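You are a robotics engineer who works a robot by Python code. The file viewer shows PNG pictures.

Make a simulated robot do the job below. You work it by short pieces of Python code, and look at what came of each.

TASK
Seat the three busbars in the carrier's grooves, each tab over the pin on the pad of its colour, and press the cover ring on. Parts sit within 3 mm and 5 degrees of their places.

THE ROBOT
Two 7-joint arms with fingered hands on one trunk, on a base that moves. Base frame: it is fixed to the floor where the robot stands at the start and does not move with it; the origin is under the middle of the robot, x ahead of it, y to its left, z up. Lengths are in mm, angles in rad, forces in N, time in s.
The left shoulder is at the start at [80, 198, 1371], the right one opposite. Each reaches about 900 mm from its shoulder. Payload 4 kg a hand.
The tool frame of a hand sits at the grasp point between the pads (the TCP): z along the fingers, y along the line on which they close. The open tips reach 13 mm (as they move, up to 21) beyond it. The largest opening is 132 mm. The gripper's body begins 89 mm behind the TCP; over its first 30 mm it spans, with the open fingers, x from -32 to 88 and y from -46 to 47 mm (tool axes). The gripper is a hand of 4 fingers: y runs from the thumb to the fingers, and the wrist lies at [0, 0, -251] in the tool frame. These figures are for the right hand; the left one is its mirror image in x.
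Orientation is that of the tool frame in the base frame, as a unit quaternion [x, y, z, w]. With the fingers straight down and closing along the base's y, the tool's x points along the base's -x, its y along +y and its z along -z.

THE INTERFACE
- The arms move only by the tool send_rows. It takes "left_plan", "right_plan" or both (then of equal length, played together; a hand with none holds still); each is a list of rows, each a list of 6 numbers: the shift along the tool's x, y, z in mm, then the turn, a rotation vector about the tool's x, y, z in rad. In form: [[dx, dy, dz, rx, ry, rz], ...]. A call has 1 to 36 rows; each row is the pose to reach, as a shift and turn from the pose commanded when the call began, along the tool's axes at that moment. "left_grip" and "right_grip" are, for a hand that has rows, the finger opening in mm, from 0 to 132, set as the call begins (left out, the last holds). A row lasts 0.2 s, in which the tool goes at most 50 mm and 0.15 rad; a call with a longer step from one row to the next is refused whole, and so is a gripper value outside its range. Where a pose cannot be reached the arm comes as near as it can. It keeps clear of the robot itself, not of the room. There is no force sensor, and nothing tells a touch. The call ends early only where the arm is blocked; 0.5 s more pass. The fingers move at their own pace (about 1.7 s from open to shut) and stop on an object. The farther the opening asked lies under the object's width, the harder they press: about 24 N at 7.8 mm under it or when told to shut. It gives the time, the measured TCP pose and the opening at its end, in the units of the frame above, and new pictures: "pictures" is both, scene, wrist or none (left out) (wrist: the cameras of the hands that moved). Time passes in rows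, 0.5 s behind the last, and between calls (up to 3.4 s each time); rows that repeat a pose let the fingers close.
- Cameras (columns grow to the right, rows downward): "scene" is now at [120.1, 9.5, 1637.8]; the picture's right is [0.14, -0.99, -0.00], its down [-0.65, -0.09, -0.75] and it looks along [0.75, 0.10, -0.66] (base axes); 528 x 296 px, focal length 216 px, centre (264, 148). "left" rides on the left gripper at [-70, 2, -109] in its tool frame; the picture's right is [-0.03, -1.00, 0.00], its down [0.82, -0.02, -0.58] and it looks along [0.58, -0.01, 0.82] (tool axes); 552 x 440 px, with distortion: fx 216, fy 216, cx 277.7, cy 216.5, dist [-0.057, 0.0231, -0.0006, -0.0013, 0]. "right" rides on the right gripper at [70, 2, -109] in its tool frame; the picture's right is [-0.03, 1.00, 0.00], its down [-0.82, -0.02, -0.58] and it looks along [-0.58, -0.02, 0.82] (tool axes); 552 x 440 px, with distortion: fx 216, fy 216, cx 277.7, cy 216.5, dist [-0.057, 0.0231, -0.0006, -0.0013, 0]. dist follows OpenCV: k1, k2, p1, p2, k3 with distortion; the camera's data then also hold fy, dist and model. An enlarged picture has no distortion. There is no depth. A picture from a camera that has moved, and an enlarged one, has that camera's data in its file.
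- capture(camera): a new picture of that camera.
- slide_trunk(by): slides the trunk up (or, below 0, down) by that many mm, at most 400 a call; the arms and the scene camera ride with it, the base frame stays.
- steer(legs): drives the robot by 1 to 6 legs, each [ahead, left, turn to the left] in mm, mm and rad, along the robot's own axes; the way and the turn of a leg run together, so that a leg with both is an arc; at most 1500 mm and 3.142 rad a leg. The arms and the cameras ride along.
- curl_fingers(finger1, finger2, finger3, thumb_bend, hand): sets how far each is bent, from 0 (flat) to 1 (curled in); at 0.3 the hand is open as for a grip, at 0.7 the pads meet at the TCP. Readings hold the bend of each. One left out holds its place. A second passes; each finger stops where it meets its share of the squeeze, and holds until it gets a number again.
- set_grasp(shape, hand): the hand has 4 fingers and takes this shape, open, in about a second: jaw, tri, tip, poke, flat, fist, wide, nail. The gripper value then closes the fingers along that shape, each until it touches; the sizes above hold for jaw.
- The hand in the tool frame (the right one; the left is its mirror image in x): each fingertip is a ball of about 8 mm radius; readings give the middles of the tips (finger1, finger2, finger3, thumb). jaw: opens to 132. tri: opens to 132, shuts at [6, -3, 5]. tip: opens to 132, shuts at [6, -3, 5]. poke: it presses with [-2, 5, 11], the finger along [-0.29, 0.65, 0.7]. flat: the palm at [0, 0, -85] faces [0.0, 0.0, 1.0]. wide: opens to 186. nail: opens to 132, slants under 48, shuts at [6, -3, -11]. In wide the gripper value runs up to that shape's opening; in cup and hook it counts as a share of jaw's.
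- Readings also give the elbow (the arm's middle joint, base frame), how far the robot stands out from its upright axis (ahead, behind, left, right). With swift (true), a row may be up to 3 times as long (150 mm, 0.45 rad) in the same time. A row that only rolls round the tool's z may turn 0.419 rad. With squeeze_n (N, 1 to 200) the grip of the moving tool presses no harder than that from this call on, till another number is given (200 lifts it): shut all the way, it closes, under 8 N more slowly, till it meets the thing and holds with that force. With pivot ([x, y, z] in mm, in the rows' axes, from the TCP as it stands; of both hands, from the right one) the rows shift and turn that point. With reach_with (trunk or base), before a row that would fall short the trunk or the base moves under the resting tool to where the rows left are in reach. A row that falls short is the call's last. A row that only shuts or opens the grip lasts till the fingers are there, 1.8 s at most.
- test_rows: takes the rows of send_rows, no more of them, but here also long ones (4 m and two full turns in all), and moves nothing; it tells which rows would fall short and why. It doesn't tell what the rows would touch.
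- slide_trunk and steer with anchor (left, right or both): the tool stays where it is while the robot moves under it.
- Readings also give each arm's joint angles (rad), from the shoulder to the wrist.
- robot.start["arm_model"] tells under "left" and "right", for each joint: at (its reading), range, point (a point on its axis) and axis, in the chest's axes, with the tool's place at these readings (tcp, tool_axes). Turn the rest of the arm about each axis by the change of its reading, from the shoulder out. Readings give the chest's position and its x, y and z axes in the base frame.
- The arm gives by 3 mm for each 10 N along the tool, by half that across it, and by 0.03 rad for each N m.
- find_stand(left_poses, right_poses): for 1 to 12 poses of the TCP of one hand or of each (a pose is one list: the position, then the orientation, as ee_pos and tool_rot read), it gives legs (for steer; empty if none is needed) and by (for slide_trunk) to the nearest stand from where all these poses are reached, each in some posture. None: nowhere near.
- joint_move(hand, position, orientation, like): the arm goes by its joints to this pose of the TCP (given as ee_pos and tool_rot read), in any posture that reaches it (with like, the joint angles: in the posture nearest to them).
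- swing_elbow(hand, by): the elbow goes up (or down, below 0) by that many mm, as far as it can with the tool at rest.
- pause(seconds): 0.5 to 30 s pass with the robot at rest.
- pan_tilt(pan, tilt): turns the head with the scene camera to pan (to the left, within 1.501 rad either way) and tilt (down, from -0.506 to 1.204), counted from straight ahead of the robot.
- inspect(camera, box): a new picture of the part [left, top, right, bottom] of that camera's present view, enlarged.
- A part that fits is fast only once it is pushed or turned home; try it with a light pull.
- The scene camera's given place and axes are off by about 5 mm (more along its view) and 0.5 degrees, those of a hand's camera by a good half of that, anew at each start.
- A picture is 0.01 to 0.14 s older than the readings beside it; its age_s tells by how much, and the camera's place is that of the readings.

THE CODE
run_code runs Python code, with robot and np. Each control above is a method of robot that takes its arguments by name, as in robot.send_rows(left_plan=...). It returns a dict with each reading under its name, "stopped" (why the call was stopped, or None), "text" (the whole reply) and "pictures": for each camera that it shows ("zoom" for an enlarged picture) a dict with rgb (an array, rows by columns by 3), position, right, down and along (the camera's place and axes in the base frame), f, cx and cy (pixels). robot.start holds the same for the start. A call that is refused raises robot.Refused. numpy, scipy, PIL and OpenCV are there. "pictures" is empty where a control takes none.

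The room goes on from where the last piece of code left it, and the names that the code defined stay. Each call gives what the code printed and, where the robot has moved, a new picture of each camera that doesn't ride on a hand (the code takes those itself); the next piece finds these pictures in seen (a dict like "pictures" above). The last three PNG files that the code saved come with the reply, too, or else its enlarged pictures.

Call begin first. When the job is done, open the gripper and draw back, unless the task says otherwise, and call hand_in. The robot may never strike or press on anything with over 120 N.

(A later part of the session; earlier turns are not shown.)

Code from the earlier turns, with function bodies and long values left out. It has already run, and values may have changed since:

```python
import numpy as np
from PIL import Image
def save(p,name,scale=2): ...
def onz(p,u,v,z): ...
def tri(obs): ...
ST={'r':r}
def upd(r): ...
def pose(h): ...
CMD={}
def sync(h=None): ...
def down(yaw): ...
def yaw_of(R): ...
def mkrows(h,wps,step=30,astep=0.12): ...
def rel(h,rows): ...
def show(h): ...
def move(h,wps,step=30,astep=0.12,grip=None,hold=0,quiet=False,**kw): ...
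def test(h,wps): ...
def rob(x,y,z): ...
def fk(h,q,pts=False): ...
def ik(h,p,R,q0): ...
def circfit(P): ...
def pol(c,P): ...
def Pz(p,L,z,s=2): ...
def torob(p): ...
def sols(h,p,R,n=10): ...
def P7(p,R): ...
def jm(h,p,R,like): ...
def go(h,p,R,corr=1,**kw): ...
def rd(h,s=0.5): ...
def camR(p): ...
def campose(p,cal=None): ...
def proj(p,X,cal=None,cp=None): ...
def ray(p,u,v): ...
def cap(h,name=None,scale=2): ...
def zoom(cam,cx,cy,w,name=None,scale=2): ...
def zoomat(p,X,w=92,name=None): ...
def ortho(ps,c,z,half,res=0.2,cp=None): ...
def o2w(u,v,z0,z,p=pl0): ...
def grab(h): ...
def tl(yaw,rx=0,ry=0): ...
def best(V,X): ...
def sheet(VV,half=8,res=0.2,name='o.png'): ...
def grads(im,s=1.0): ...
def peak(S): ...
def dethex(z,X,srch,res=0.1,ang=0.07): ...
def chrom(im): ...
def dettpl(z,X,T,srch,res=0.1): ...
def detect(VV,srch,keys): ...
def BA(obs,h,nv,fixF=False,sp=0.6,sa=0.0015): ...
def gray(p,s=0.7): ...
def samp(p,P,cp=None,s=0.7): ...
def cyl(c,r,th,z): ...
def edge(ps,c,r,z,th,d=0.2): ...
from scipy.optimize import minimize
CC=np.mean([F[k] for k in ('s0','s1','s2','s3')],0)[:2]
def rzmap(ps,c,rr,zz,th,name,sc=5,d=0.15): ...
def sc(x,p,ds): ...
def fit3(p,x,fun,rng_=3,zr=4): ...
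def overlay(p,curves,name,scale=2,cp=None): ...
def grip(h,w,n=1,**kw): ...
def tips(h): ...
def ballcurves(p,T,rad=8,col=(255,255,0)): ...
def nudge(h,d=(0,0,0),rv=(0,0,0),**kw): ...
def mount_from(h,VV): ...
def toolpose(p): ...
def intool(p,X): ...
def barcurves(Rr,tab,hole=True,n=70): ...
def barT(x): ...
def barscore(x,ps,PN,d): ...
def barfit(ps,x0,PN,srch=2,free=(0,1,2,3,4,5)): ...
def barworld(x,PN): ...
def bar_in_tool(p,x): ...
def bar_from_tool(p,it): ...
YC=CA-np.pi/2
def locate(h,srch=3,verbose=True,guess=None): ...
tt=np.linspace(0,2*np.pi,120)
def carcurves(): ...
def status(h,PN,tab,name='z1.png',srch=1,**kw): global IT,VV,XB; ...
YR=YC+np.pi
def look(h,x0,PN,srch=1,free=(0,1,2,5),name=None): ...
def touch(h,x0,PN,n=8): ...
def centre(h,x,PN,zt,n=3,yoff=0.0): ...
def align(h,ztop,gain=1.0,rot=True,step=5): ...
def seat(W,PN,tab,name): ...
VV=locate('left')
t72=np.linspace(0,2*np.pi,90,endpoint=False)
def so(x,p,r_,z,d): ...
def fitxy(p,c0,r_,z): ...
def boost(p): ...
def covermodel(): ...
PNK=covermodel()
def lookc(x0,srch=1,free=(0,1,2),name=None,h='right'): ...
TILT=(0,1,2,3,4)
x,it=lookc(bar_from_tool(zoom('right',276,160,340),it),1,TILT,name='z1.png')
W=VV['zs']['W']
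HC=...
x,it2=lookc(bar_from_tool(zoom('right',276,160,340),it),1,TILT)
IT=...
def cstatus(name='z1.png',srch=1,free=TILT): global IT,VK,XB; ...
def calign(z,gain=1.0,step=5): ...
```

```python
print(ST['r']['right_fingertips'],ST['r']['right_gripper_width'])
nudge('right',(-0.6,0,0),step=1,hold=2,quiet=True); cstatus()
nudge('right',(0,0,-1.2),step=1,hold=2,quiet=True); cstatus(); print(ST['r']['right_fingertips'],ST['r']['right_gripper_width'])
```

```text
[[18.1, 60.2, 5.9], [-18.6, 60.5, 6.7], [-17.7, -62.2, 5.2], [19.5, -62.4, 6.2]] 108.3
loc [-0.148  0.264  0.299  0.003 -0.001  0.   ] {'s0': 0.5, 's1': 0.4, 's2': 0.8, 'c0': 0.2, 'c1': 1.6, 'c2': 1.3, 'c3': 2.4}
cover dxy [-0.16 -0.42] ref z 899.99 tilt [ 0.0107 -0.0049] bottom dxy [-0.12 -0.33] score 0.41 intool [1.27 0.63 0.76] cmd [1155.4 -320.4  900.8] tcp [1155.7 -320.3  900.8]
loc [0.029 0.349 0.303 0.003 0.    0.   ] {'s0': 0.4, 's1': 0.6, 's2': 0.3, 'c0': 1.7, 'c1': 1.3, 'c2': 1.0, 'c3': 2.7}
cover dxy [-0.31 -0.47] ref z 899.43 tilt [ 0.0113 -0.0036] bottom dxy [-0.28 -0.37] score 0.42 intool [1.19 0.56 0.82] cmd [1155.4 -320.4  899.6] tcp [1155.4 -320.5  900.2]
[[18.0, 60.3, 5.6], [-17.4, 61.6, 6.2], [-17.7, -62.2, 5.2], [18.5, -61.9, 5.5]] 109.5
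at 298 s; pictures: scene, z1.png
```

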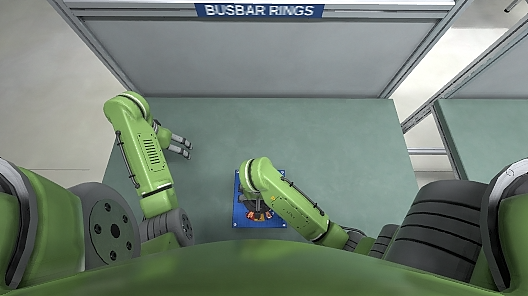

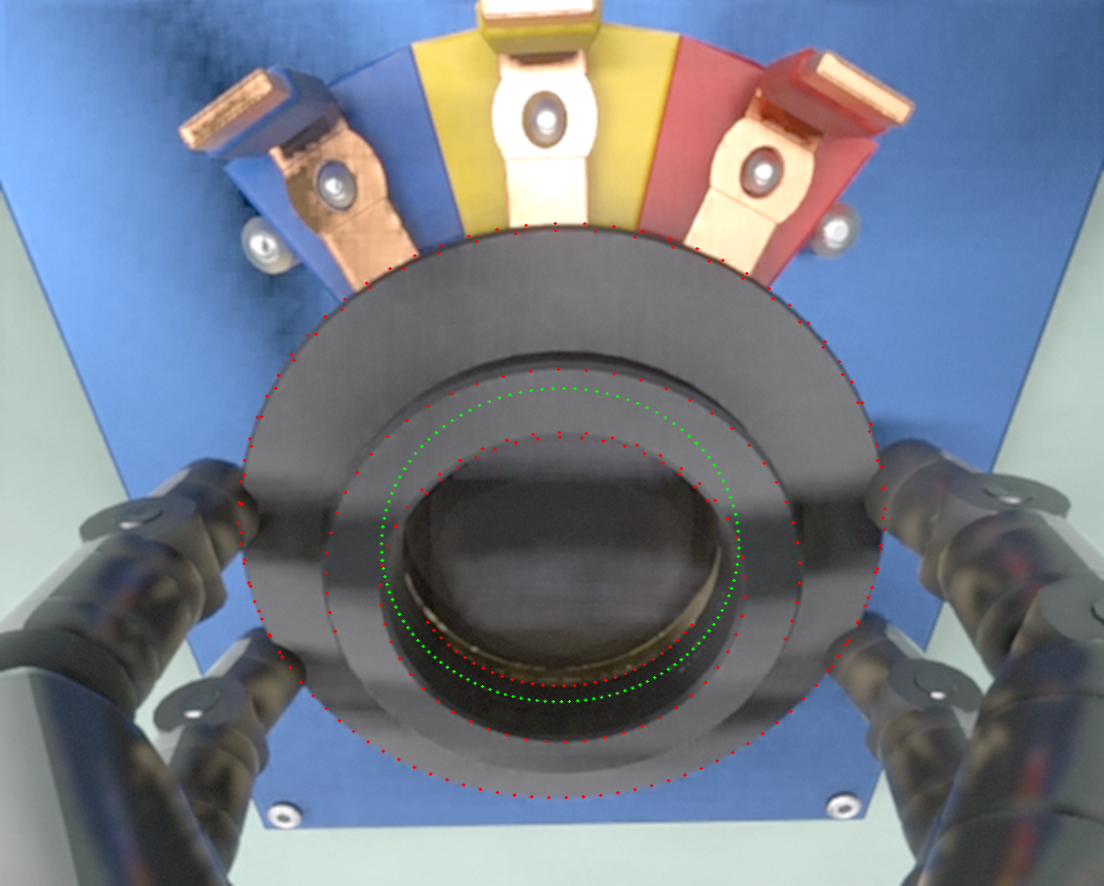

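```python
for i in range(5):
    zprev=XB[2]; nudge('right',(0,0,-1.5),step=0.8,hold=2,quiet=True); cstatus()
    if zprev-XB[2]<0.4 or IT[0][2]<0.0: break
print(ST['r']['right_fingertips'])
```

```text
loc [ 0.304 -0.933  0.626  0.003 -0.001  0.   ] {'s0': 0.2, 's1': 0.7, 'c0': 0.2, 'c1': 0.6, 'c2': 0.6, 'c3': 1.7}
cover dxy [ 0.21 -0.23] ref z 897.19 tilt [ 0.0132 -0.0044] bottom dxy [ 0.25 -0.12] score 0.41 intool [1.32 0.64 0.84] cmd [1155.4 -320.4  898.1] tcp [1156.  -320.1  898. ]
loc [-0.425 -0.001 -0.757 -0.001 -0.002 -0.002] {'s0': 0.3, 's1': 0.2, 's2': 0.3, 'c0': 6.7, 'c1': 6.6, 'c2': 1.9, 'c3': 3.0}
cover dxy [ 0.14 -0.73] ref z 895.94 tilt [ 0.0041 -0.0037] bottom dxy [ 0.18 -0.69] score 0.44 intool [1.1  0.63 0.7 ] cmd [1155.4 -320.4  896.6] tcp [1156.  -320.8  896.6]
loc [-0.068  0.833 -0.707  0.001 -0.002 -0.002] {'s0': 0.6, 's1': 0.5, 's2': 0.6, 'c0': 2.8, 'c1': 1.2, 'c2': 1.4, 'c3': 3.5}
cover dxy [-0.04 -0.42] ref z 895.92 tilt [ 0.0022 -0.003 ] bottom dxy [-0.01 -0.41] score 0.43 intool [ 1.09  0.54 -0.01] cmd [1155.4 -320.4  895.1] tcp [1155.7 -320.5  895.9]
[[18.0, 61.4, 5.0], [-17.4, 61.6, 6.2], [-17.7, -62.2, 5.2], [18.0, -64.0, 5.9]]
at 301 s; pictures: scene, z1.png
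```

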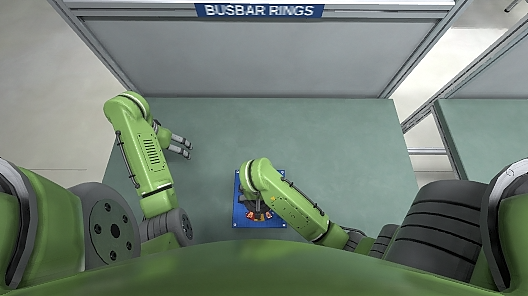

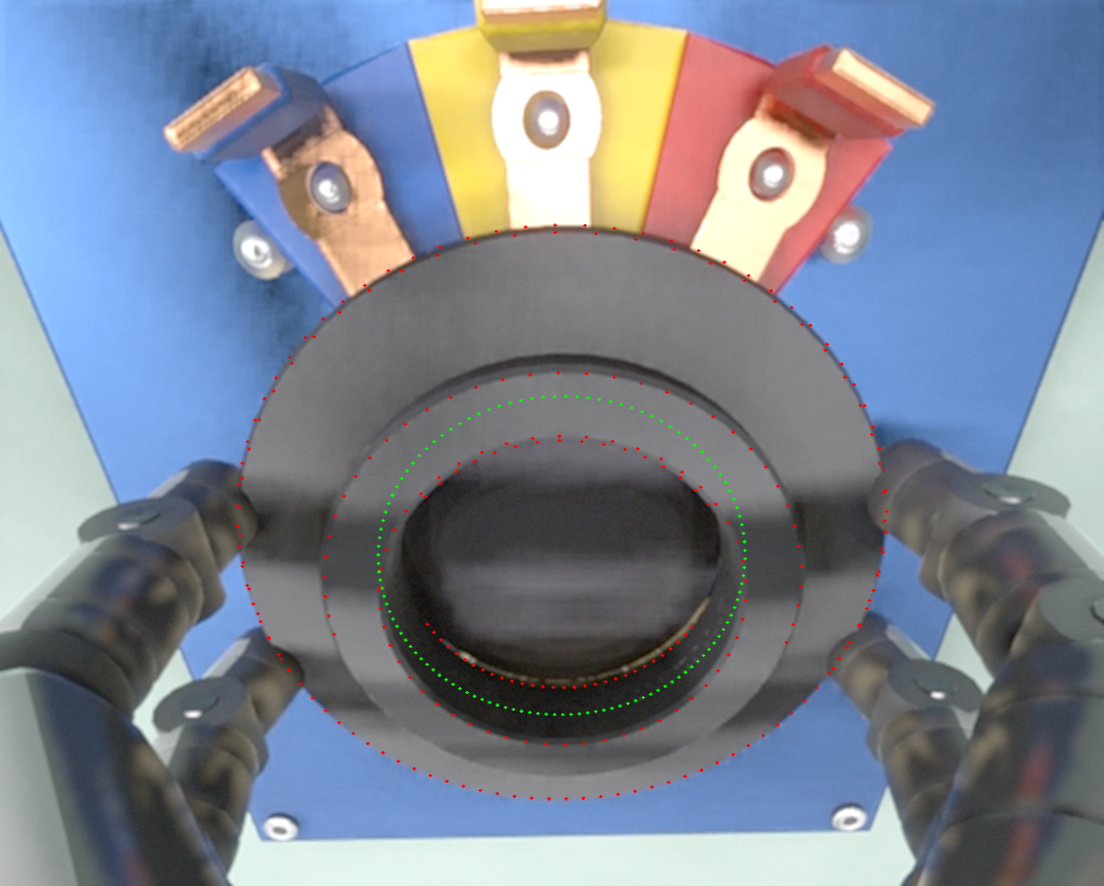

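```python
nudge('right',(0,0,0.8),step=1,hold=1,quiet=True)
grip('right',128)
LK=['s0','s1','s2','s3','c2','c3','c4','c5']
def cseat(name='z1.png',z=895.9):
    global VK,XB
    VK=locate('right'); W=boost(VK['zs']['W']); XB,s=barfit([W],np.r_[HC,z,0,0,YC],PNK,1,TILT); XB[5]=YC
    print('cover dxy',(XB[:2]-HC).round(2),'ref z %.2f'%XB[2],'tilt',XB[3:5].round(4),'score %.2f'%s,'cmd',CMD['right'][0].round(1),'tcp',toolpose(W)[0].round(1),'tips',ST['r']['right_fingertips'])
    overlay(W,[(barworld(XB,PNK),(255,0,0))],name)
cseat()
nudge('right',(0,0,28),step=6,hold=1,quiet=True); cseat(); 
grip('right',51,squeeze_n=200)
cseat('z2.png')
```

```text
grip 128 -> 128.7 [[17.7, 72.1, 5.7], [-17.7, 72.1, 6.2], [-17.9, -72.3, 4.9], [18.4, -72.4, 4.5]] [0.31, 0.31, 0.31, 0.31] p [1155.2, -320.9, 896.1] None
loc [ 0.647 -0.853 -0.827  0.003  0.001 -0.002] {'s0': 0.2, 's1': 0.3, 'c2': 1.2, 'c3': 1.8}
cover dxy [-0.03 -0.58] ref z 895.78 tilt [ 0.0042 -0.0032] score 0.47 cmd [1155.4 -320.4  895.9] tcp [1155.1 -320.9  895.3] tips [[17.7, 72.1, 5.7], [-17.7, 72.1, 6.2], [-17.9, -72.3, 4.9], [18.4, -72.4, 4.5]]
loc [ 1.363  0.272  0.215  0.001 -0.     0.   ] {'s0': 0.3, 's1': 0.2, 's2': 0.5, 's3': 0.2, 'c2': 0.9, 'c3': 1.8}
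cover dxy [ 0.01 -0.55] ref z 896.29 tilt [ 0.0021 -0.0024] score 0.40 cmd [1155.4 -320.4  923.9] tcp [1156.1 -320.8  924.4] tips [[18.1, 71.8, 5.4], [-17.7, 72.1, 6.2], [-17.9, -72.3, 4.9], [18.4, -72.4, 4.5]]
grip 51 -> 49.7 [[17.8, 33.1, 4.9], [-17.7, 32.3, 5.0], [-18.0, -33.0, 5.1], [18.1, -32.9, 4.7]] [0.55, 0.55, 0.55, 0.55] p [1156.0, -320.7, 923.7] None
loc [ 1.295  0.299  0.199  0.001 -0.001  0.001] {'s2': 0.5, 's3': 0.2, 'c2': 1.1, 'c3': 1.5}
cover dxy [-0.02 -0.59] ref z 896.35 tilt [ 0.0021 -0.0054] score 0.33 cmd [1155.4 -320.4  923.9] tcp [1156.1 -320.7  924. ] tips [[17.8, 33.1, 4.9], [-17.7, 32.3, 5.0], [-18.0, -33.0, 5.1], [18.1, -32.9, 4.7]]
at 307 s; pictures: scene, z1.png, z2.png
```

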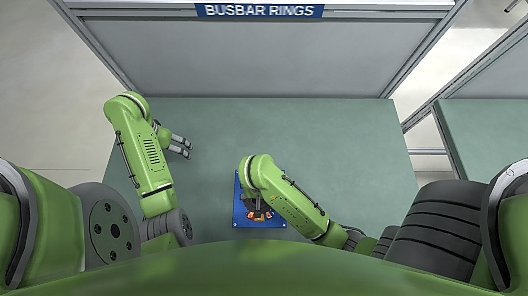

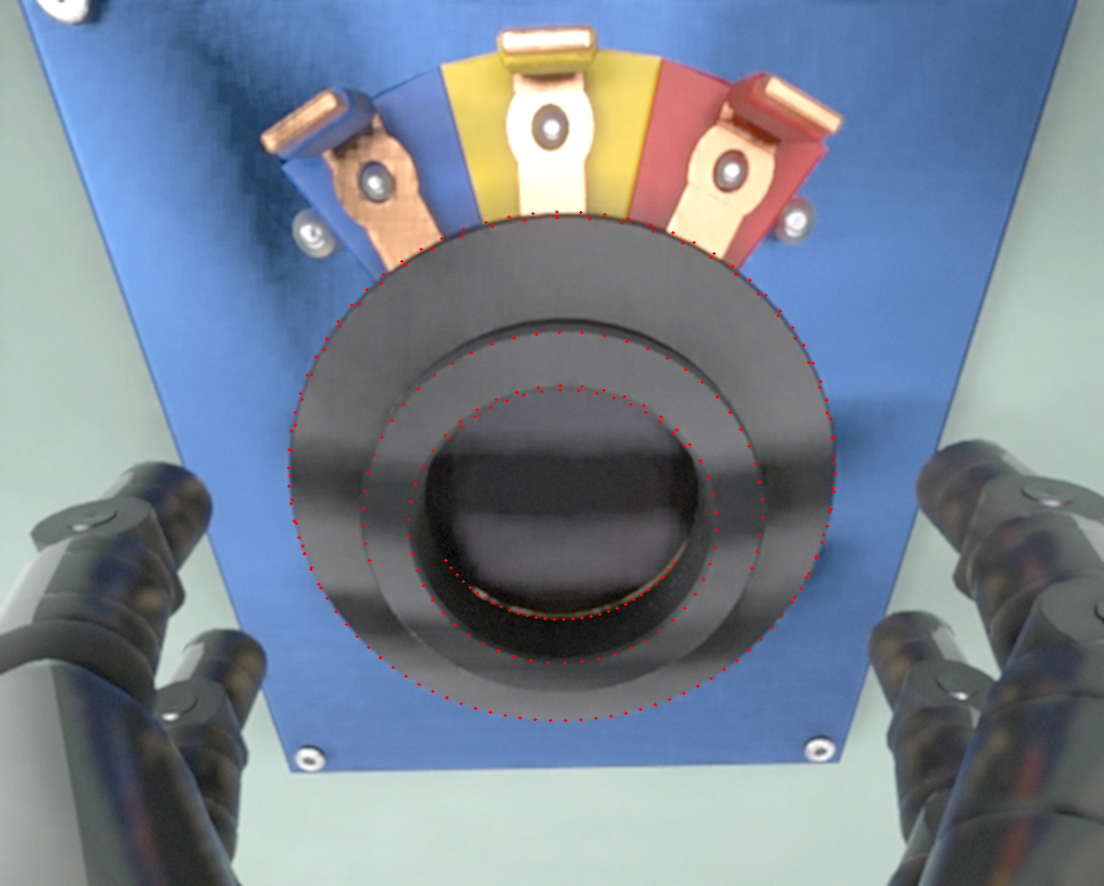

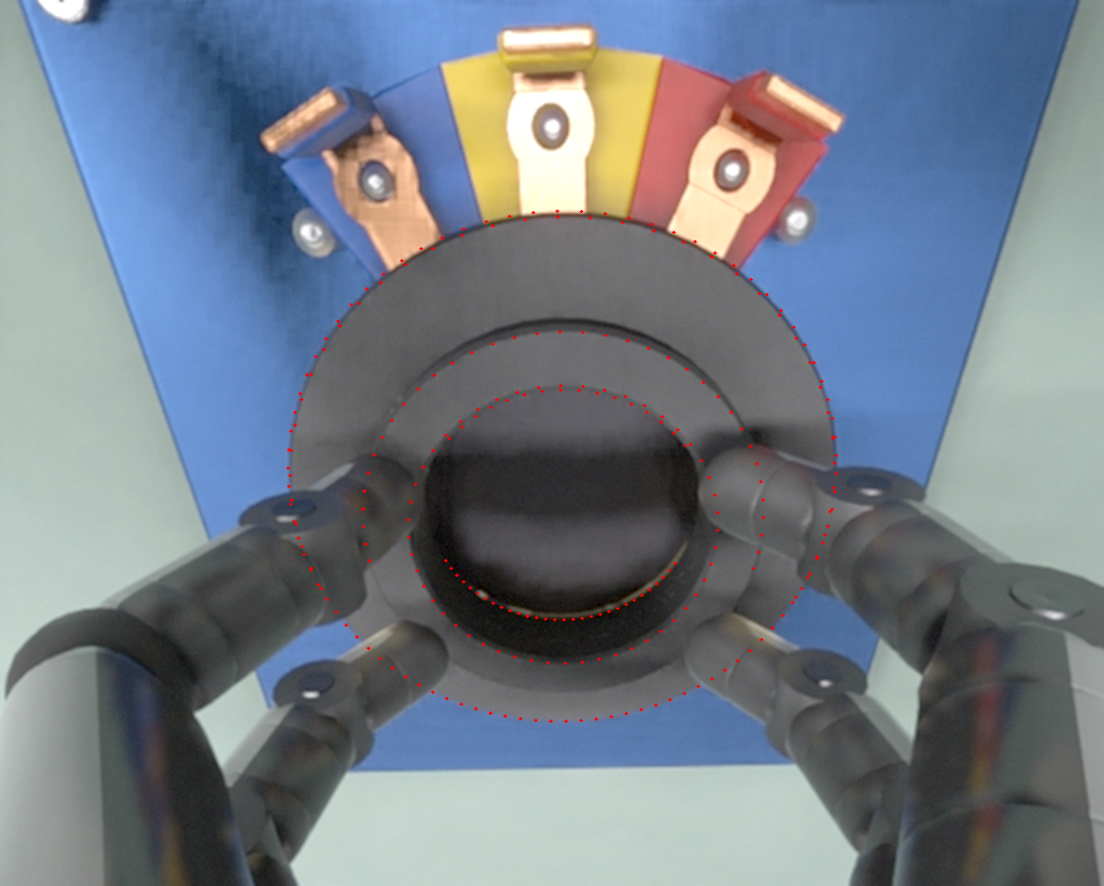

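```python
LK=['s0','s1','s2','s3','c2','c3','c4','c5','c0','c1']
nudge('right',(0,0,-7),step=3,hold=1,quiet=True); cseat()
for i in range(4):
    r=nudge('right',(0,0,-3),step=1.5,hold=2,quiet=True); cseat()
    if r['stopped']: break
```

```text
loc [-0.318  1.373  0.427 -0.003 -0.001 -0.001] {'s2': 0.3, 's3': 0.6, 'c2': 0.8, 'c3': 2.9, 'c0': 3.0, 'c1': 2.2}
cover dxy [ 0.   -0.43] ref z 895.90 tilt [-0.0026 -0.0026] score 0.34 cmd [1155.4 -320.4  916.9] tcp [1155.9 -320.1  917.2] tips [[17.8, 33.1, 4.9], [-17.7, 32.3, 5.0], [-18.0, -33.0, 5.1], [18.1, -32.9, 4.7]]
loc [-0.099  0.226  0.342 -0.003 -0.001 -0.   ] {'s2': 0.3, 's3': 0.6, 'c2': 0.8, 'c3': 2.9, 'c0': 2.7, 'c1': 1.5}
cover dxy [ 0.   -0.41] ref z 895.70 tilt [-0.0011 -0.006 ] score 0.34 cmd [1155.4 -320.4  913.9] tcp [1155.6 -320.4  915.7] tips [[17.8, 33.1, 4.9], [-17.7, 32.3, 5.0], [-17.6, -34.1, 4.7], [18.1, -32.9, 4.7]]
loc [ 0.489 -1.052  0.169 -0.     0.    -0.002] {'s2': 0.0, 'c2': 1.2, 'c3': 2.6, 'c0': 2.6, 'c1': 1.9}
cover dxy [-0.03 -0.47] ref z 896.06 tilt [ 0.0003 -0.0063] score 0.34 cmd [1155.4 -320.4  910.9] tcp [1155.  -320.6  915.6] tips [[17.8, 33.1, 4.9], [-17.7, 32.3, 5.0], [-17.6, -34.1, 4.7], [17.6, -33.7, 4.8]]
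loc [ 0.852  1.465 -0.076 -0.002  0.001  0.   ] {'s2': 0.2, 's3': 0.5, 'c2': 0.9, 'c3': 2.9, 'c0': 2.3, 'c1': 1.1}
cover dxy [ 0.01 -0.4 ] ref z 895.78 tilt [-0.0014 -0.009 ] score 0.34 cmd [1155.4 -320.4  907.9] tcp [1155.3 -320.5  915.3] tips [[17.8, 33.1, 4.9], [-17.7, 32.3, 5.0], [-17.6, -34.1, 4.7], [18.1, -33.0, 5.4]]
!! t: 312.4
left_ee_pos: [832.9, -210.4, 970.0]
left_tool_rot: [0.681, 0.732, -0.002, 0.0]
left_gripper_width: 118.5
left_shape: jaw
left_bend: [0.34, 0.33, 0.34, 0.34]
left_fingertips: [[-17.5, 68.1, 4.9], [18.3, 67.0, 5.0], [18.4, -67.7, 4.6], [-17.7, -67.7, 5.3]]
left_joint angles: [0.401, -0.494, 0.965, 1.452, 2.155, 2.498, 0.183]
left_elbow: [970.7, -473.7, 1147.9]
right_ee_pos: [1154.5, -321.1, 915.0]
right_tool_rot: [0.734, -0.679, -0.004, -0.002]
right_gripper_width: 50.9
right_shape: jaw
right_bend: [0.55, 0.55, 0.54, 0.54]
right_fingertips: [[17.8, 33.1, 4.9], [-17.7, 32.3, 5.0], [-17.6, -34.1, 4.7], [17.9, -33.6, 5.0]]
right_joint angles: [-0.908, -0.243, 0.08, 2.086, 2.173, 2.473, 1.508]
right_elbow: [1402.1, -491.4, 1091.6]
right joints allow a turn about the tool's z of: [1.396, -4.538]
trunk travel left (down, up): [-839.0, 1.0]
robot x, y, heading: [1189.7, -562.7, 1.648]
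stands out: [433.0, 275.0, 405.0, 309.0]
chest position: [1186.1, -566.1, 1429.9]
chest axes: [[-0.0733, 0.9973, 0.0009], [-0.9973, -0.0733, 0.0005], [0.0006, -0.0009, 1.0]]
head pan, tilt: [0.002, 1.15]
loc [ 0.877  1.496 -0.065 -0.002  0.     0.   ] {'s2': 0.1, 's3': 0.4, 'c2': 0.7, 'c3': 3.0, 'c0': 2.2, 'c1': 1.1}
cover dxy [-0.01 -0.42] ref z 895.71 tilt [-0.0006 -0.0057] score 0.34 cmd [1154.5 -321.1  915. ] tcp [1155.2 -320.5  915.3] tips [[17.8, 33.1, 4.9], [-17.7, 32.3, 5.0], [-17.6, -34.1, 4.7], [17.9, -33.6, 5.0]]
at 312 s; pictures: scene, z1.png
```

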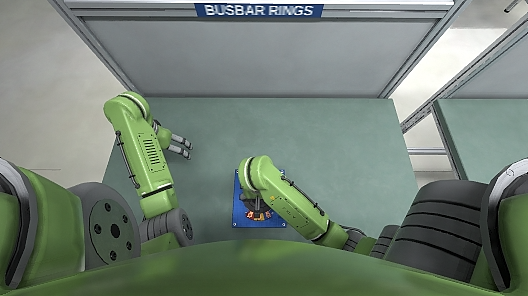

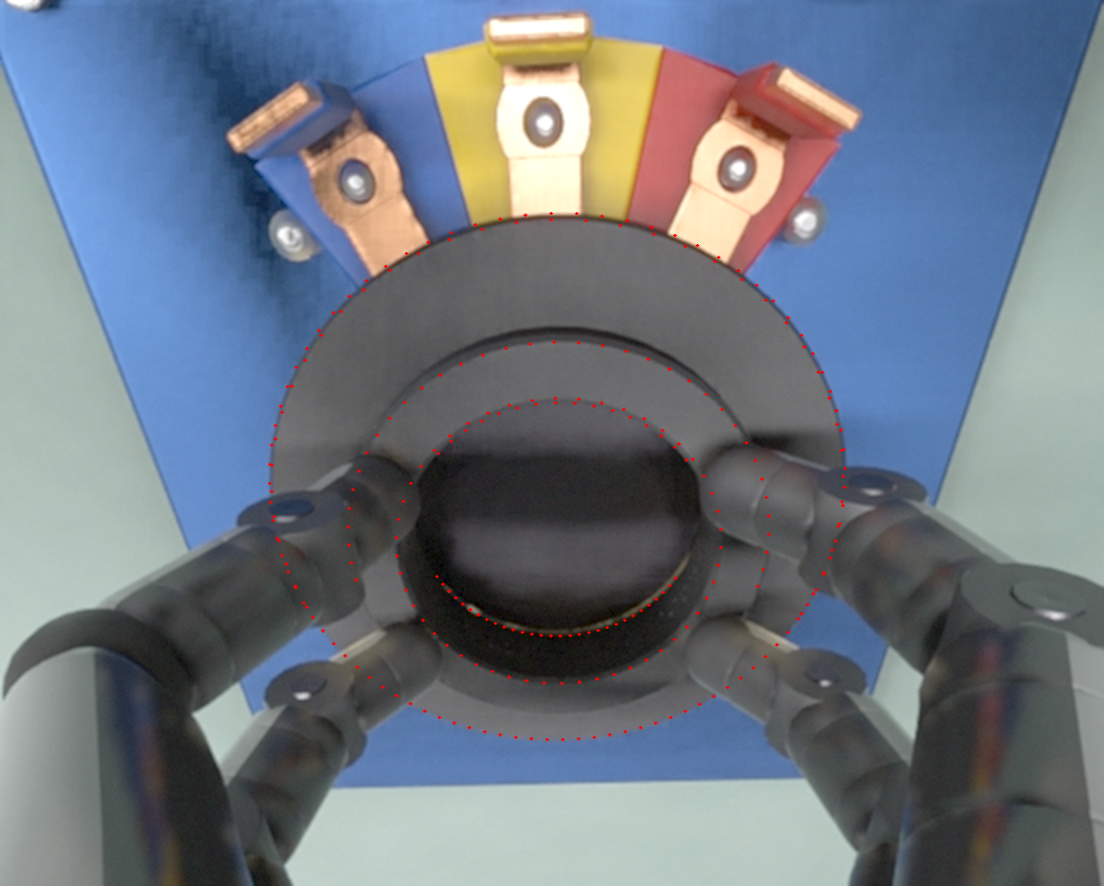

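```python
r=upd(robot.send_rows(right_plan=[[0,0,1.5,0,0,0],[0,0,3,0,0,0],[0,0,4.5,0,0,0]]+[[0,0,4.5,0,0,0]]*4)); print(r['stopped'],r['right_ee_pos']); cseat()
back=15 if not r['stopped'] else 0
r=upd(robot.send_rows(right_plan=[[0,0,-z,0,0,0] for z in np.linspace(3,back+12,8)])); print(r['stopped'],r['right_ee_pos']); sync('right')
grip('right',128); cseat('z2.png')
```

```text
None [1154.1, -320.0, 915.2]
loc [ 0.471 -0.594 -0.44   0.    -0.001 -0.002] {'s2': 0.1, 'c2': 1.0, 'c3': 3.0, 'c0': 1.8, 'c1': 1.2}
cover dxy [ 0.08 -0.42] ref z 895.99 tilt [ 0.0002 -0.0027] score 0.34 cmd [1154.5 -321.1  915. ] tcp [1155.  -320.6  915.4] tips [[17.8, 33.1, 4.9], [-18.1, 34.8, 5.3], [-17.6, -34.1, 4.7], [18.8, -31.7, 3.8]]
None [1154.1, -320.7, 927.7]
grip 128 -> 127.8 [[18.2, 71.7, 4.7], [-17.6, 71.4, 5.0], [-17.6, -72.2, 5.7], [18.3, -72.5, 5.0]] [0.31, 0.31, 0.31, 0.32] p [1156.0, -321.3, 927.4] None
loc [-1.751  0.09   0.45   0.002  0.    -0.001] {'s0': 0.2, 's1': 0.2, 's2': 0.4, 's3': 0.3, 'c2': 0.8, 'c3': 2.3, 'c0': 3.1, 'c1': 1.8}
cover dxy [ 0.04 -0.5 ] ref z 896.29 tilt [ 0.0023 -0.0012] score 0.38 cmd [1154.1 -320.7  927.7] tcp [1155.9 -320.5  927.2] tips [[18.2, 71.7, 4.7], [-17.6, 71.4, 5.0], [-17.6, -72.2, 5.7], [18.3, -72.5, 5.0]]
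at 318 s; pictures: scene, z1.png, z2.png
```

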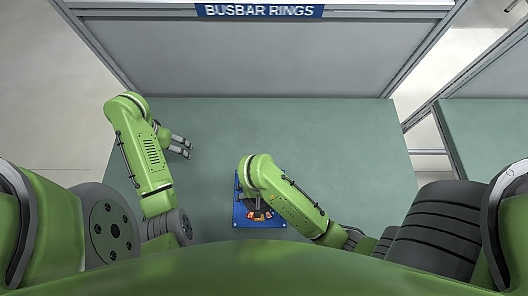

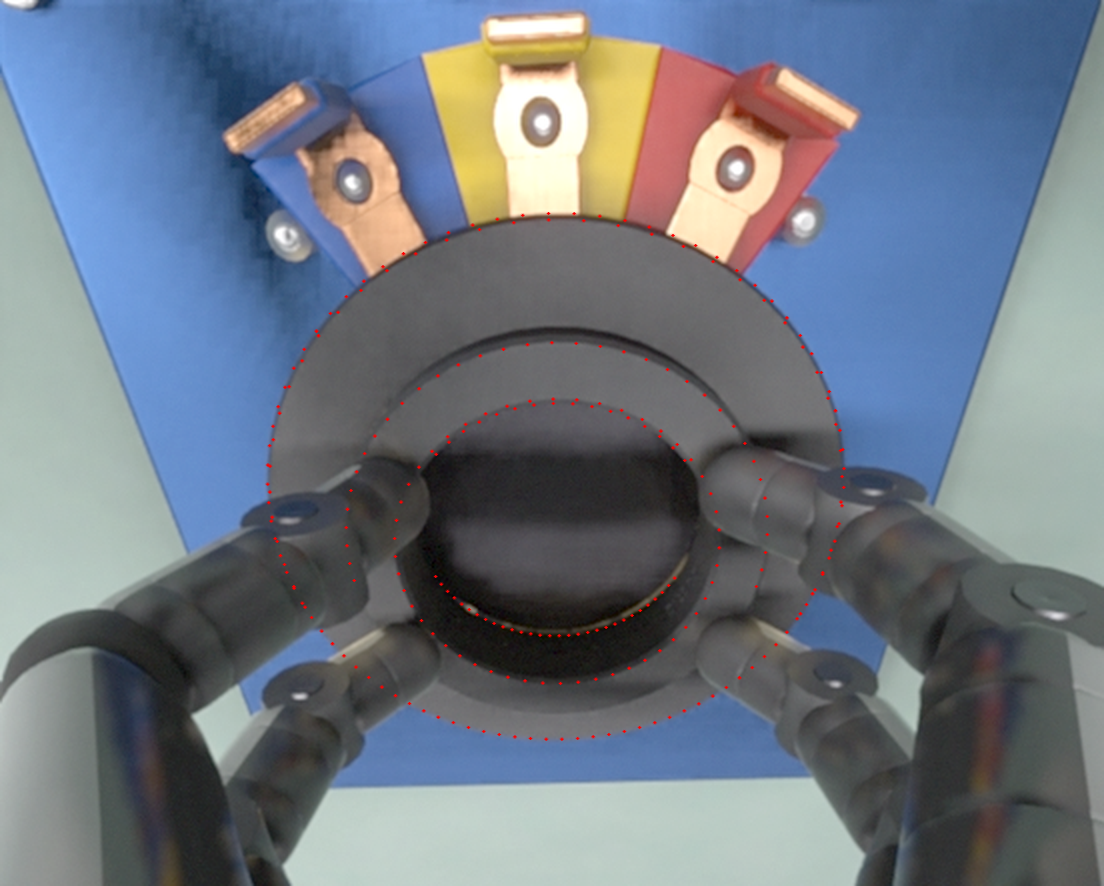

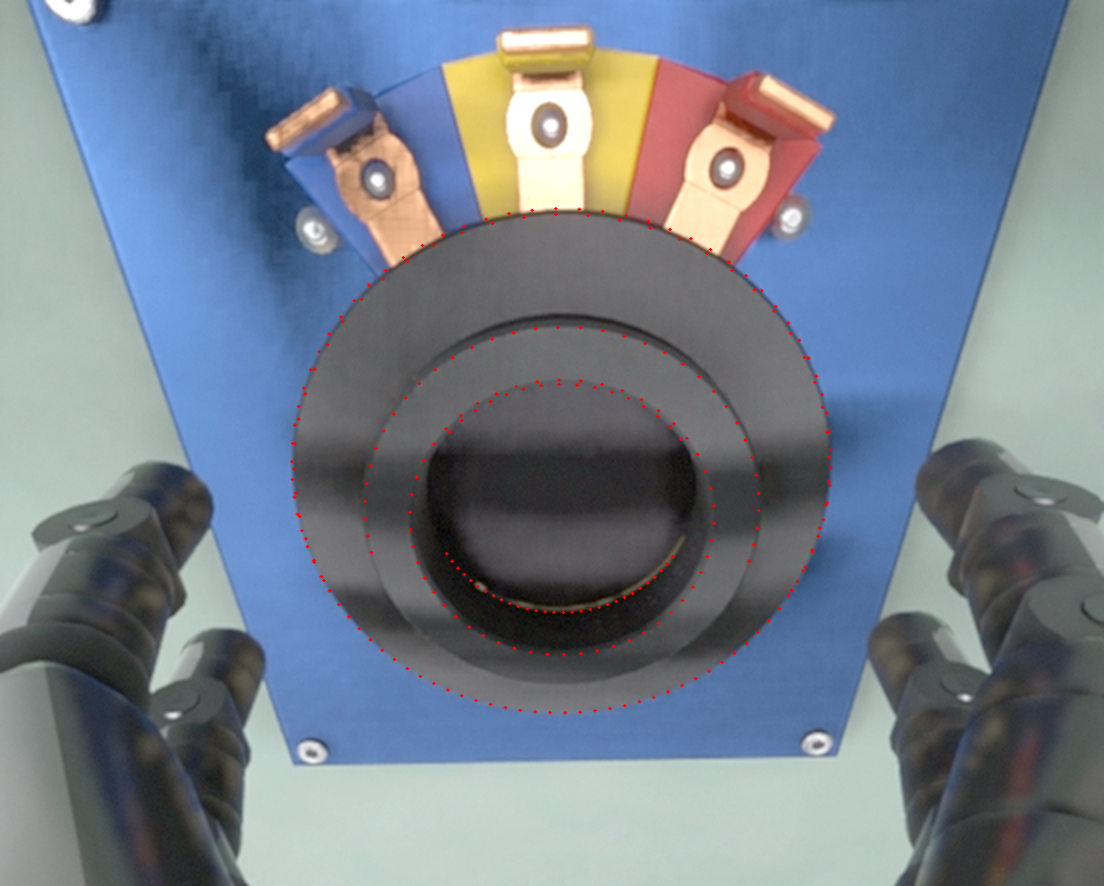

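```python
W=VK['zs']['W']; it=bar_in_tool(W,XB); p,R=pose('right')
nudge('right',R.apply(it[0]-[0.85,0.6,6]),step=6,hold=2,quiet=True); cseat()
W=VK['zs']['W']; it=bar_in_tool(W,XB); nudge('right',R.apply(it[0]-[0.85,0.6,0.2]),step=3,hold=2,quiet=True); cseat()
print(bar_in_tool(VK['zs']['W'],XB)[0])
grip('right',120); grip('right',107,squeeze_n=12,n=2)
LK=['s0','s1','s2','s3']+['c2','c3']
cseat('z1.png'); Va=VK
nudge('right',(0,0,3.5),step=0.9,hold=3); cseat('z2.png',897.5); Vb=VK
```

```text
loc [ 0.023  0.768 -0.395  0.001  0.    -0.   ] {'s0': 0.7, 's1': 0.3, 's2': 0.5, 'c2': 1.6, 'c3': 3.0, 'c0': 2.5, 'c1': 1.2}
cover dxy [ 0.01 -0.46] ref z 896.12 tilt [-0.0002 -0.0038] score 0.44 cmd [1154.1 -321.   902.8] tcp [1155.9 -320.8  902.8] tips [[18.2, 71.7, 4.7], [-17.6, 71.4, 5.0], [-17.6, -72.2, 5.7], [18.3, -72.5, 5.0]]
loc [ 1.552  0.128 -0.387 -0.001  0.     0.   ] {'s0': 0.8, 's1': 0.5, 's2': 0.7, 'c2': 1.8, 'c3': 2.9, 'c0': 2.6, 'c1': 1.1}
cover dxy [ 0.   -0.46] ref z 896.08 tilt [ 0.0016 -0.0023] score 0.46 cmd [1154.  -321.   896.3] tcp [1156.1 -321.1  896.2] tips [[18.2, 71.7, 4.7], [-17.6, 71.4, 5.0], [-17.6, -72.2, 5.7], [18.3, -72.5, 5.0]]
[0.52593231 0.83877339 0.07502156]
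grip 120 -> 117.9 [[18.3, 63.4, 6.8], [-18.1, 63.7, 7.1], [-18.0, -65.7, 7.3], [18.8, -65.5, 5.3]] [0.36, 0.36, 0.35, 0.35] p [1156.2, -321.7, 895.4] None
grip 107 -> 118.0 [[18.7, 63.2, 6.5], [-18.6, 63.0, 7.1], [-18.1, -63.7, 7.2], [18.0, -63.8, 7.2]] [0.37, 0.36, 0.36, 0.35] p [1156.2, -321.7, 895.5] None
loc [ 1.5   -0.055 -0.551  0.001 -0.001  0.   ] {'s0': 0.5, 's1': 0.5, 's2': 0.4, 'c2': 2.0, 'c3': 1.1}
cover dxy [ 0.1  -0.58] ref z 896.00 tilt [ 0.0009 -0.0045] score 0.42 cmd [1154.  -321.   896.3] tcp [1155.9 -321.   896.1] tips [[18.7, 63.2, 6.5], [-18.6, 63.0, 7.1], [-18.1, -63.7, 7.2], [18.0, -63.8, 7.2]]
right t 323.9 p [1156.  -321.4  899.4] yaw 1.651 z [ 0.003 -0.003 -1.   ] w 117.5 err [ 2.  -0.4 -0.4] aerr [0. 0. 0.] q [-0.909, -0.237, 0.049, 2.059, 2.239, 2.388, 1.573] stop None
loc [ 0.01   0.189  0.434 -0.    -0.    -0.   ] {'s0': 1.8, 's1': 0.5, 's2': 4.7, 'c2': 2.7, 'c3': 0.4}
cover dxy [ 0.18 -0.66] ref z 897.88 tilt [ 0.0291 -0.0018] score 0.41 cmd [1154.  -321.   899.8] tcp [1155.8 -321.   898.5] tips [[18.7, 63.2, 6.5], [-18.6, 63.0, 7.1], [-18.1, -63.7, 7.2], [18.0, -63.8, 7.2]]
at 324 s; pictures: scene, z1.png, z2.png
```

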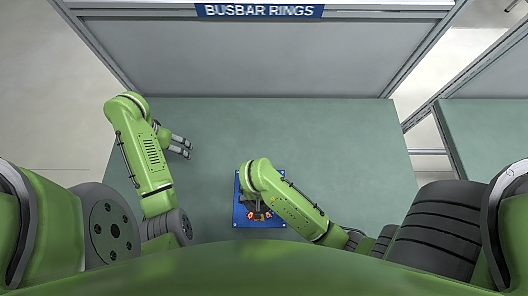

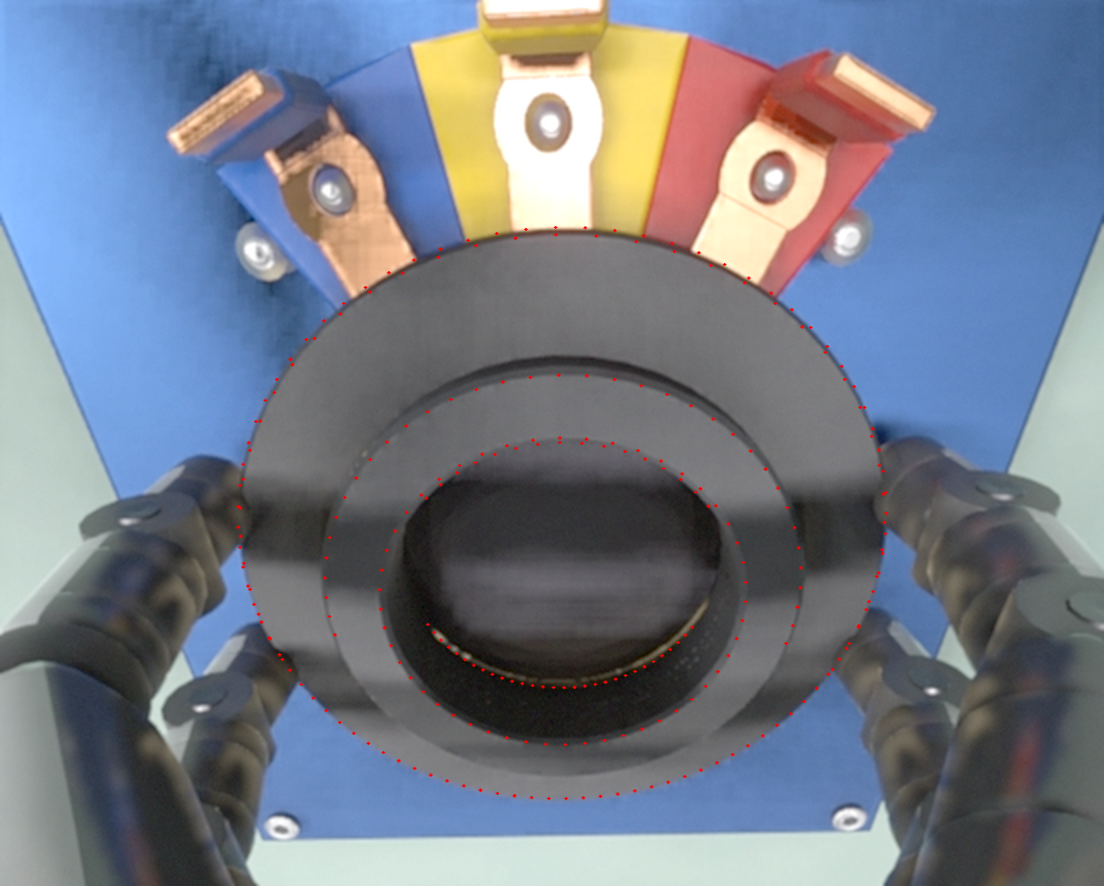

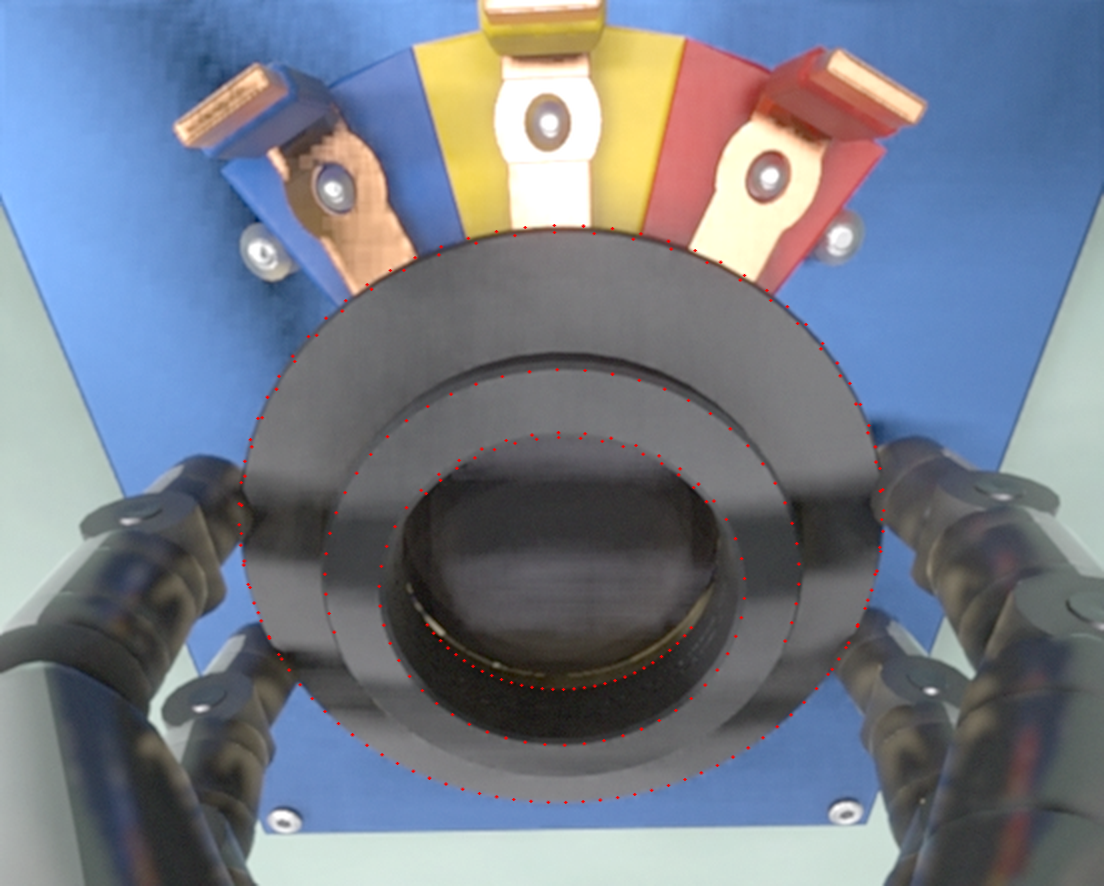

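```python
def pads(V,z): return ortho([V['zs'][k] for k in('A','B')],(1161,-395),z,50,0.1)[250:750]
for z,nm in ((919.5,'o.png'),(890.6,'o2.png')):
    a=pads(Va,z); b=pads(Vb,z); ga=a.mean(2); gb=b.mean(2)
    Image.fromarray(np.vstack([a,np.dstack([ga,gb,gb]).astype(np.uint8)])).save(nm)
zoom('scene',260,203,88,'z2');
```

```text
at 324 s; pictures: o.png, o2.png, z2.png
```

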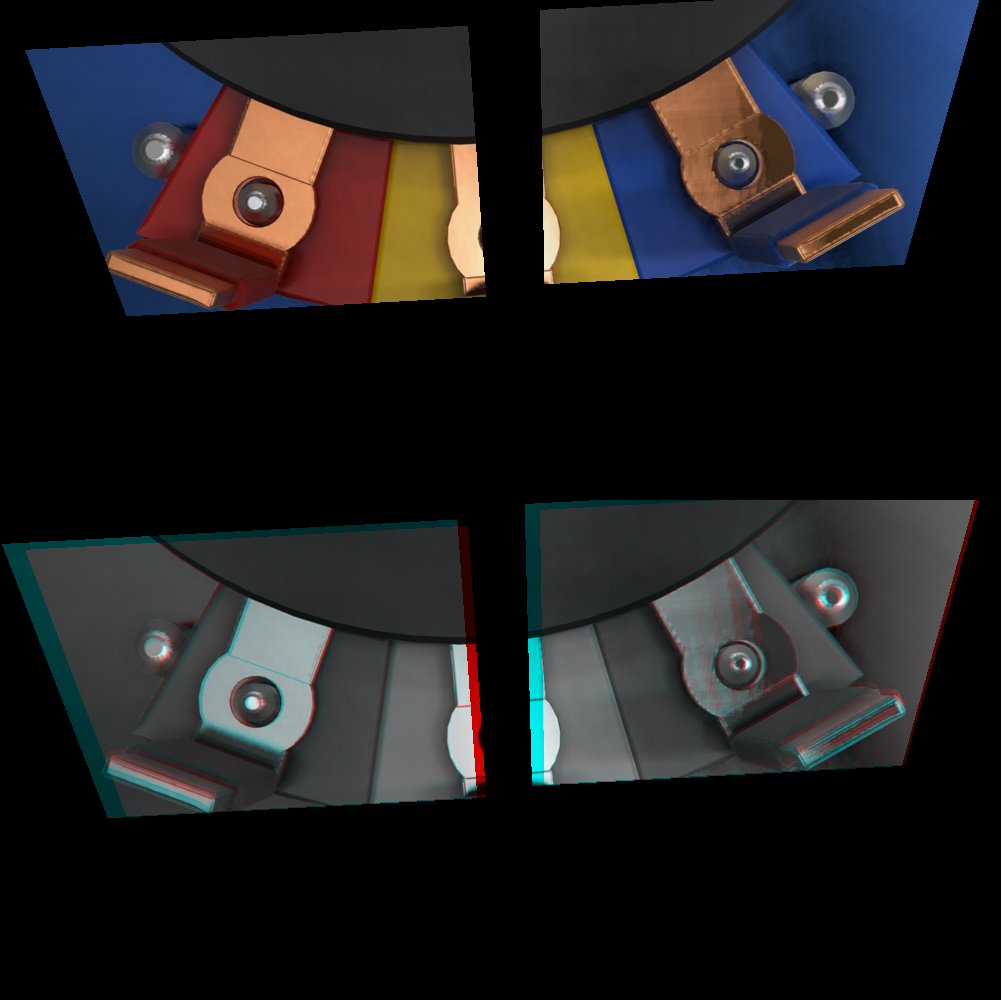

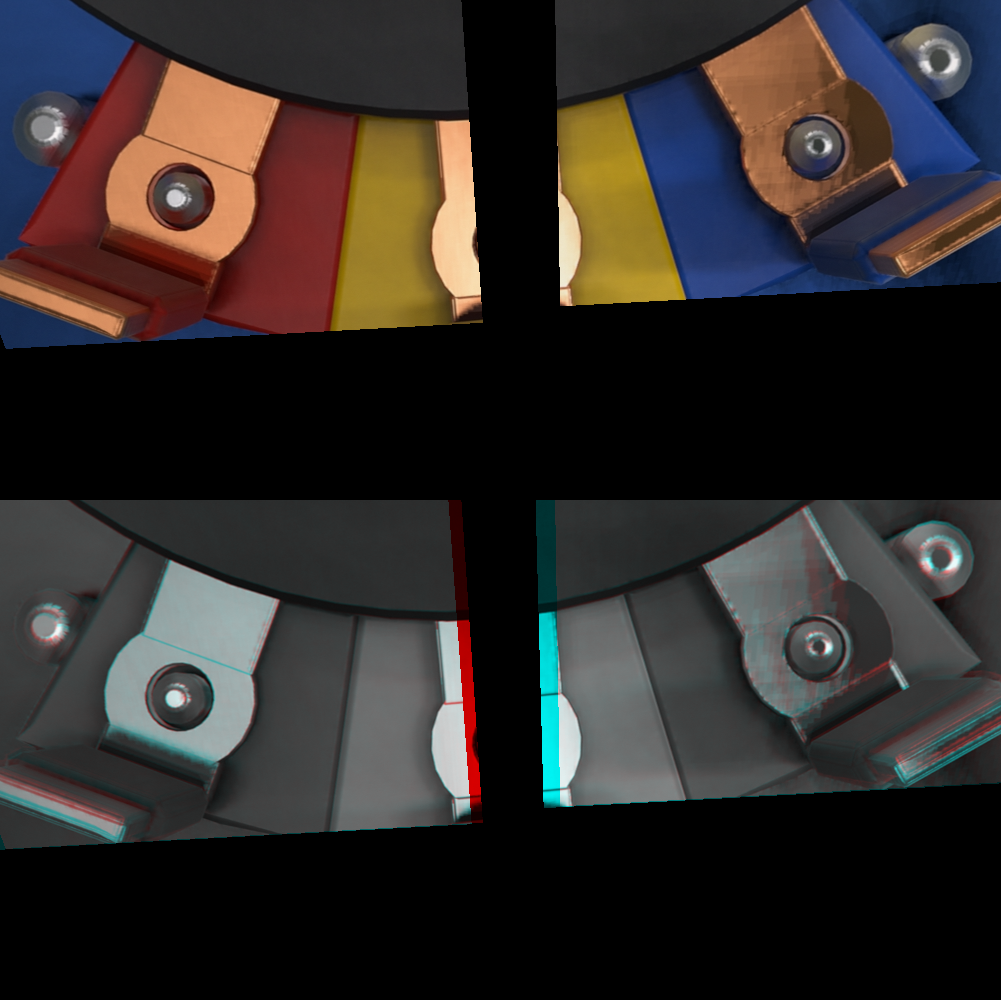

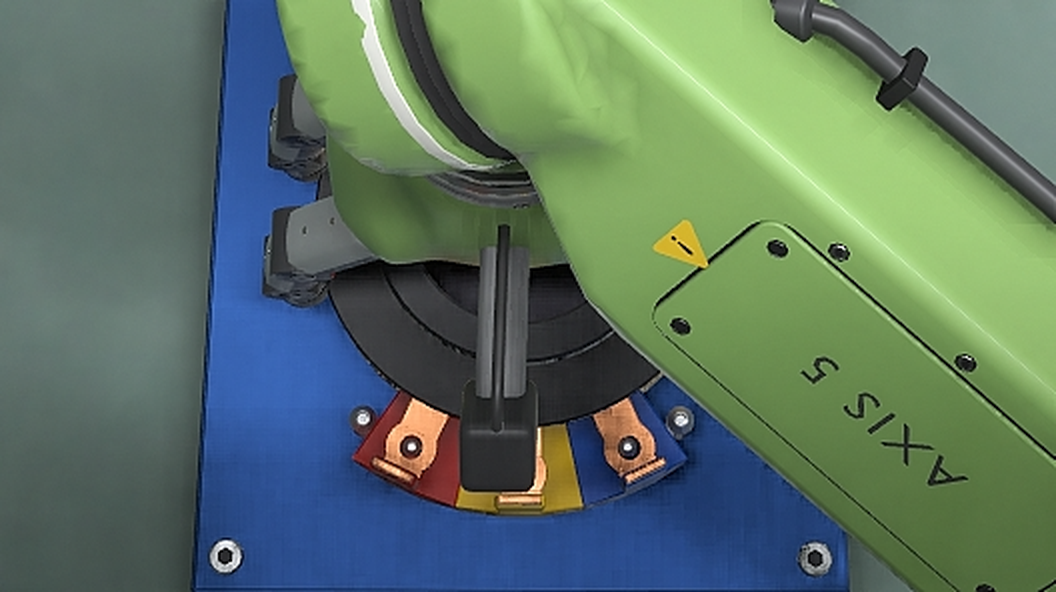

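```python
nudge('right',(0,0,-4),step=0.8,hold=3); cseat()
grip('right',128)
nudge('right',(0,0,28),step=6,hold=1,quiet=True)
grip('right',51,squeeze_n=200); cseat()
ztcp=toolpose(VK['zs']['W'])[0][2]; d=ztcp-915.6+10.5; print(d)
rows=[[0,0,float(z),0,0,0] for z in list(np.linspace(2,d,11))+[d]*3+list(np.linspace(d-3,-8,9))]
r=upd(robot.send_rows(right_plan=rows)); print(r['stopped'],r['right_ee_pos']); sync('right')
grip('right',132)
LK=['s0','s1','s2','s3']
cseat('z1.png')
W=VK['zs']['W']
```

```text
right t 325.6 p [1154.8 -321.6  895.4] yaw 1.651 z [ 0.003 -0.003 -1.   ] w 117.4 err [ 0.8 -0.6 -0.4] aerr [0. 0. 0.] q [-0.908, -0.236, 0.042, 2.053, 2.253, 2.37, 1.583] stop None
loc [ 0.895 -0.573 -0.36   0.003  0.001  0.001] {'s0': 0.2, 's1': 0.3, 'c2': 0.9, 'c3': 1.0}
cover dxy [ 0.19 -0.57] ref z 895.72 tilt [ 0.0045 -0.0029] score 0.42 cmd [1154.  -321.   895.8] tcp [1155.8 -321.   895.4] tips [[18.5, 62.1, 7.3], [-18.6, 63.0, 7.1], [-18.1, -63.7, 7.2], [18.0, -63.8, 7.2]]
grip 128 -> 127.4 [[18.1, 71.4, 5.4], [-18.2, 71.3, 5.8], [-17.9, -70.9, 6.7], [18.5, -71.4, 4.7]] [0.32, 0.32, 0.32, 0.32] p [1155.5, -322.8, 894.0] None
grip 51 -> 50.4 [[17.3, 32.9, 5.0], [-17.8, 33.4, 5.9], [-18.1, -33.3, 5.6], [19.1, -34.2, 4.4]] [0.55, 0.55, 0.55, 0.54] p [1155.3, -320.0, 923.7] None
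loc [ 1.189  0.27  -0.248 -0.     0.003  0.001] {'s2': 0.0, 's3': 0.4, 'c2': 2.0, 'c3': 0.8}
cover dxy [ 0.28 -0.52] ref z 896.09 tilt [ 0.0027 -0.0016] score 0.33 cmd [1154.  -321.   923.8] tcp [1155.7 -320.7  923.9] tips [[17.3, 32.9, 5.0], [-17.8, 33.4, 5.9], [-18.1, -33.3, 5.6], [19.1, -34.2, 4.4]]
18.810361745454998
None [1155.3, -320.2, 931.0]
grip 132 -> 130.6 [[17.8, 74.1, 4.9], [-17.5, 73.4, 4.6], [-17.7, -73.5, 4.5], [19.6, -74.1, 5.4]] [0.3, 0.3, 0.3, 0.31] p [1155.2, -320.4, 930.7] None
loc [-0.488 -0.841 -0.223  0.001  0.    -0.001] {'s0': 0.2, 's1': 0.2, 's2': 0.1, 's3': 0.1}
cover dxy [ 0.02 -0.63] ref z 896.47 tilt [ 0.0014 -0.0021] score 0.37 cmd [1155.3 -320.2  931. ] tcp [1155.3 -320.4  931.6] tips [[17.8, 74.1, 4.9], [-17.5, 73.4, 4.6], [-17.7, -73.5, 4.5], [19.6, -74.1, 5.4]]
at 337 s; pictures: scene, z1.png
```

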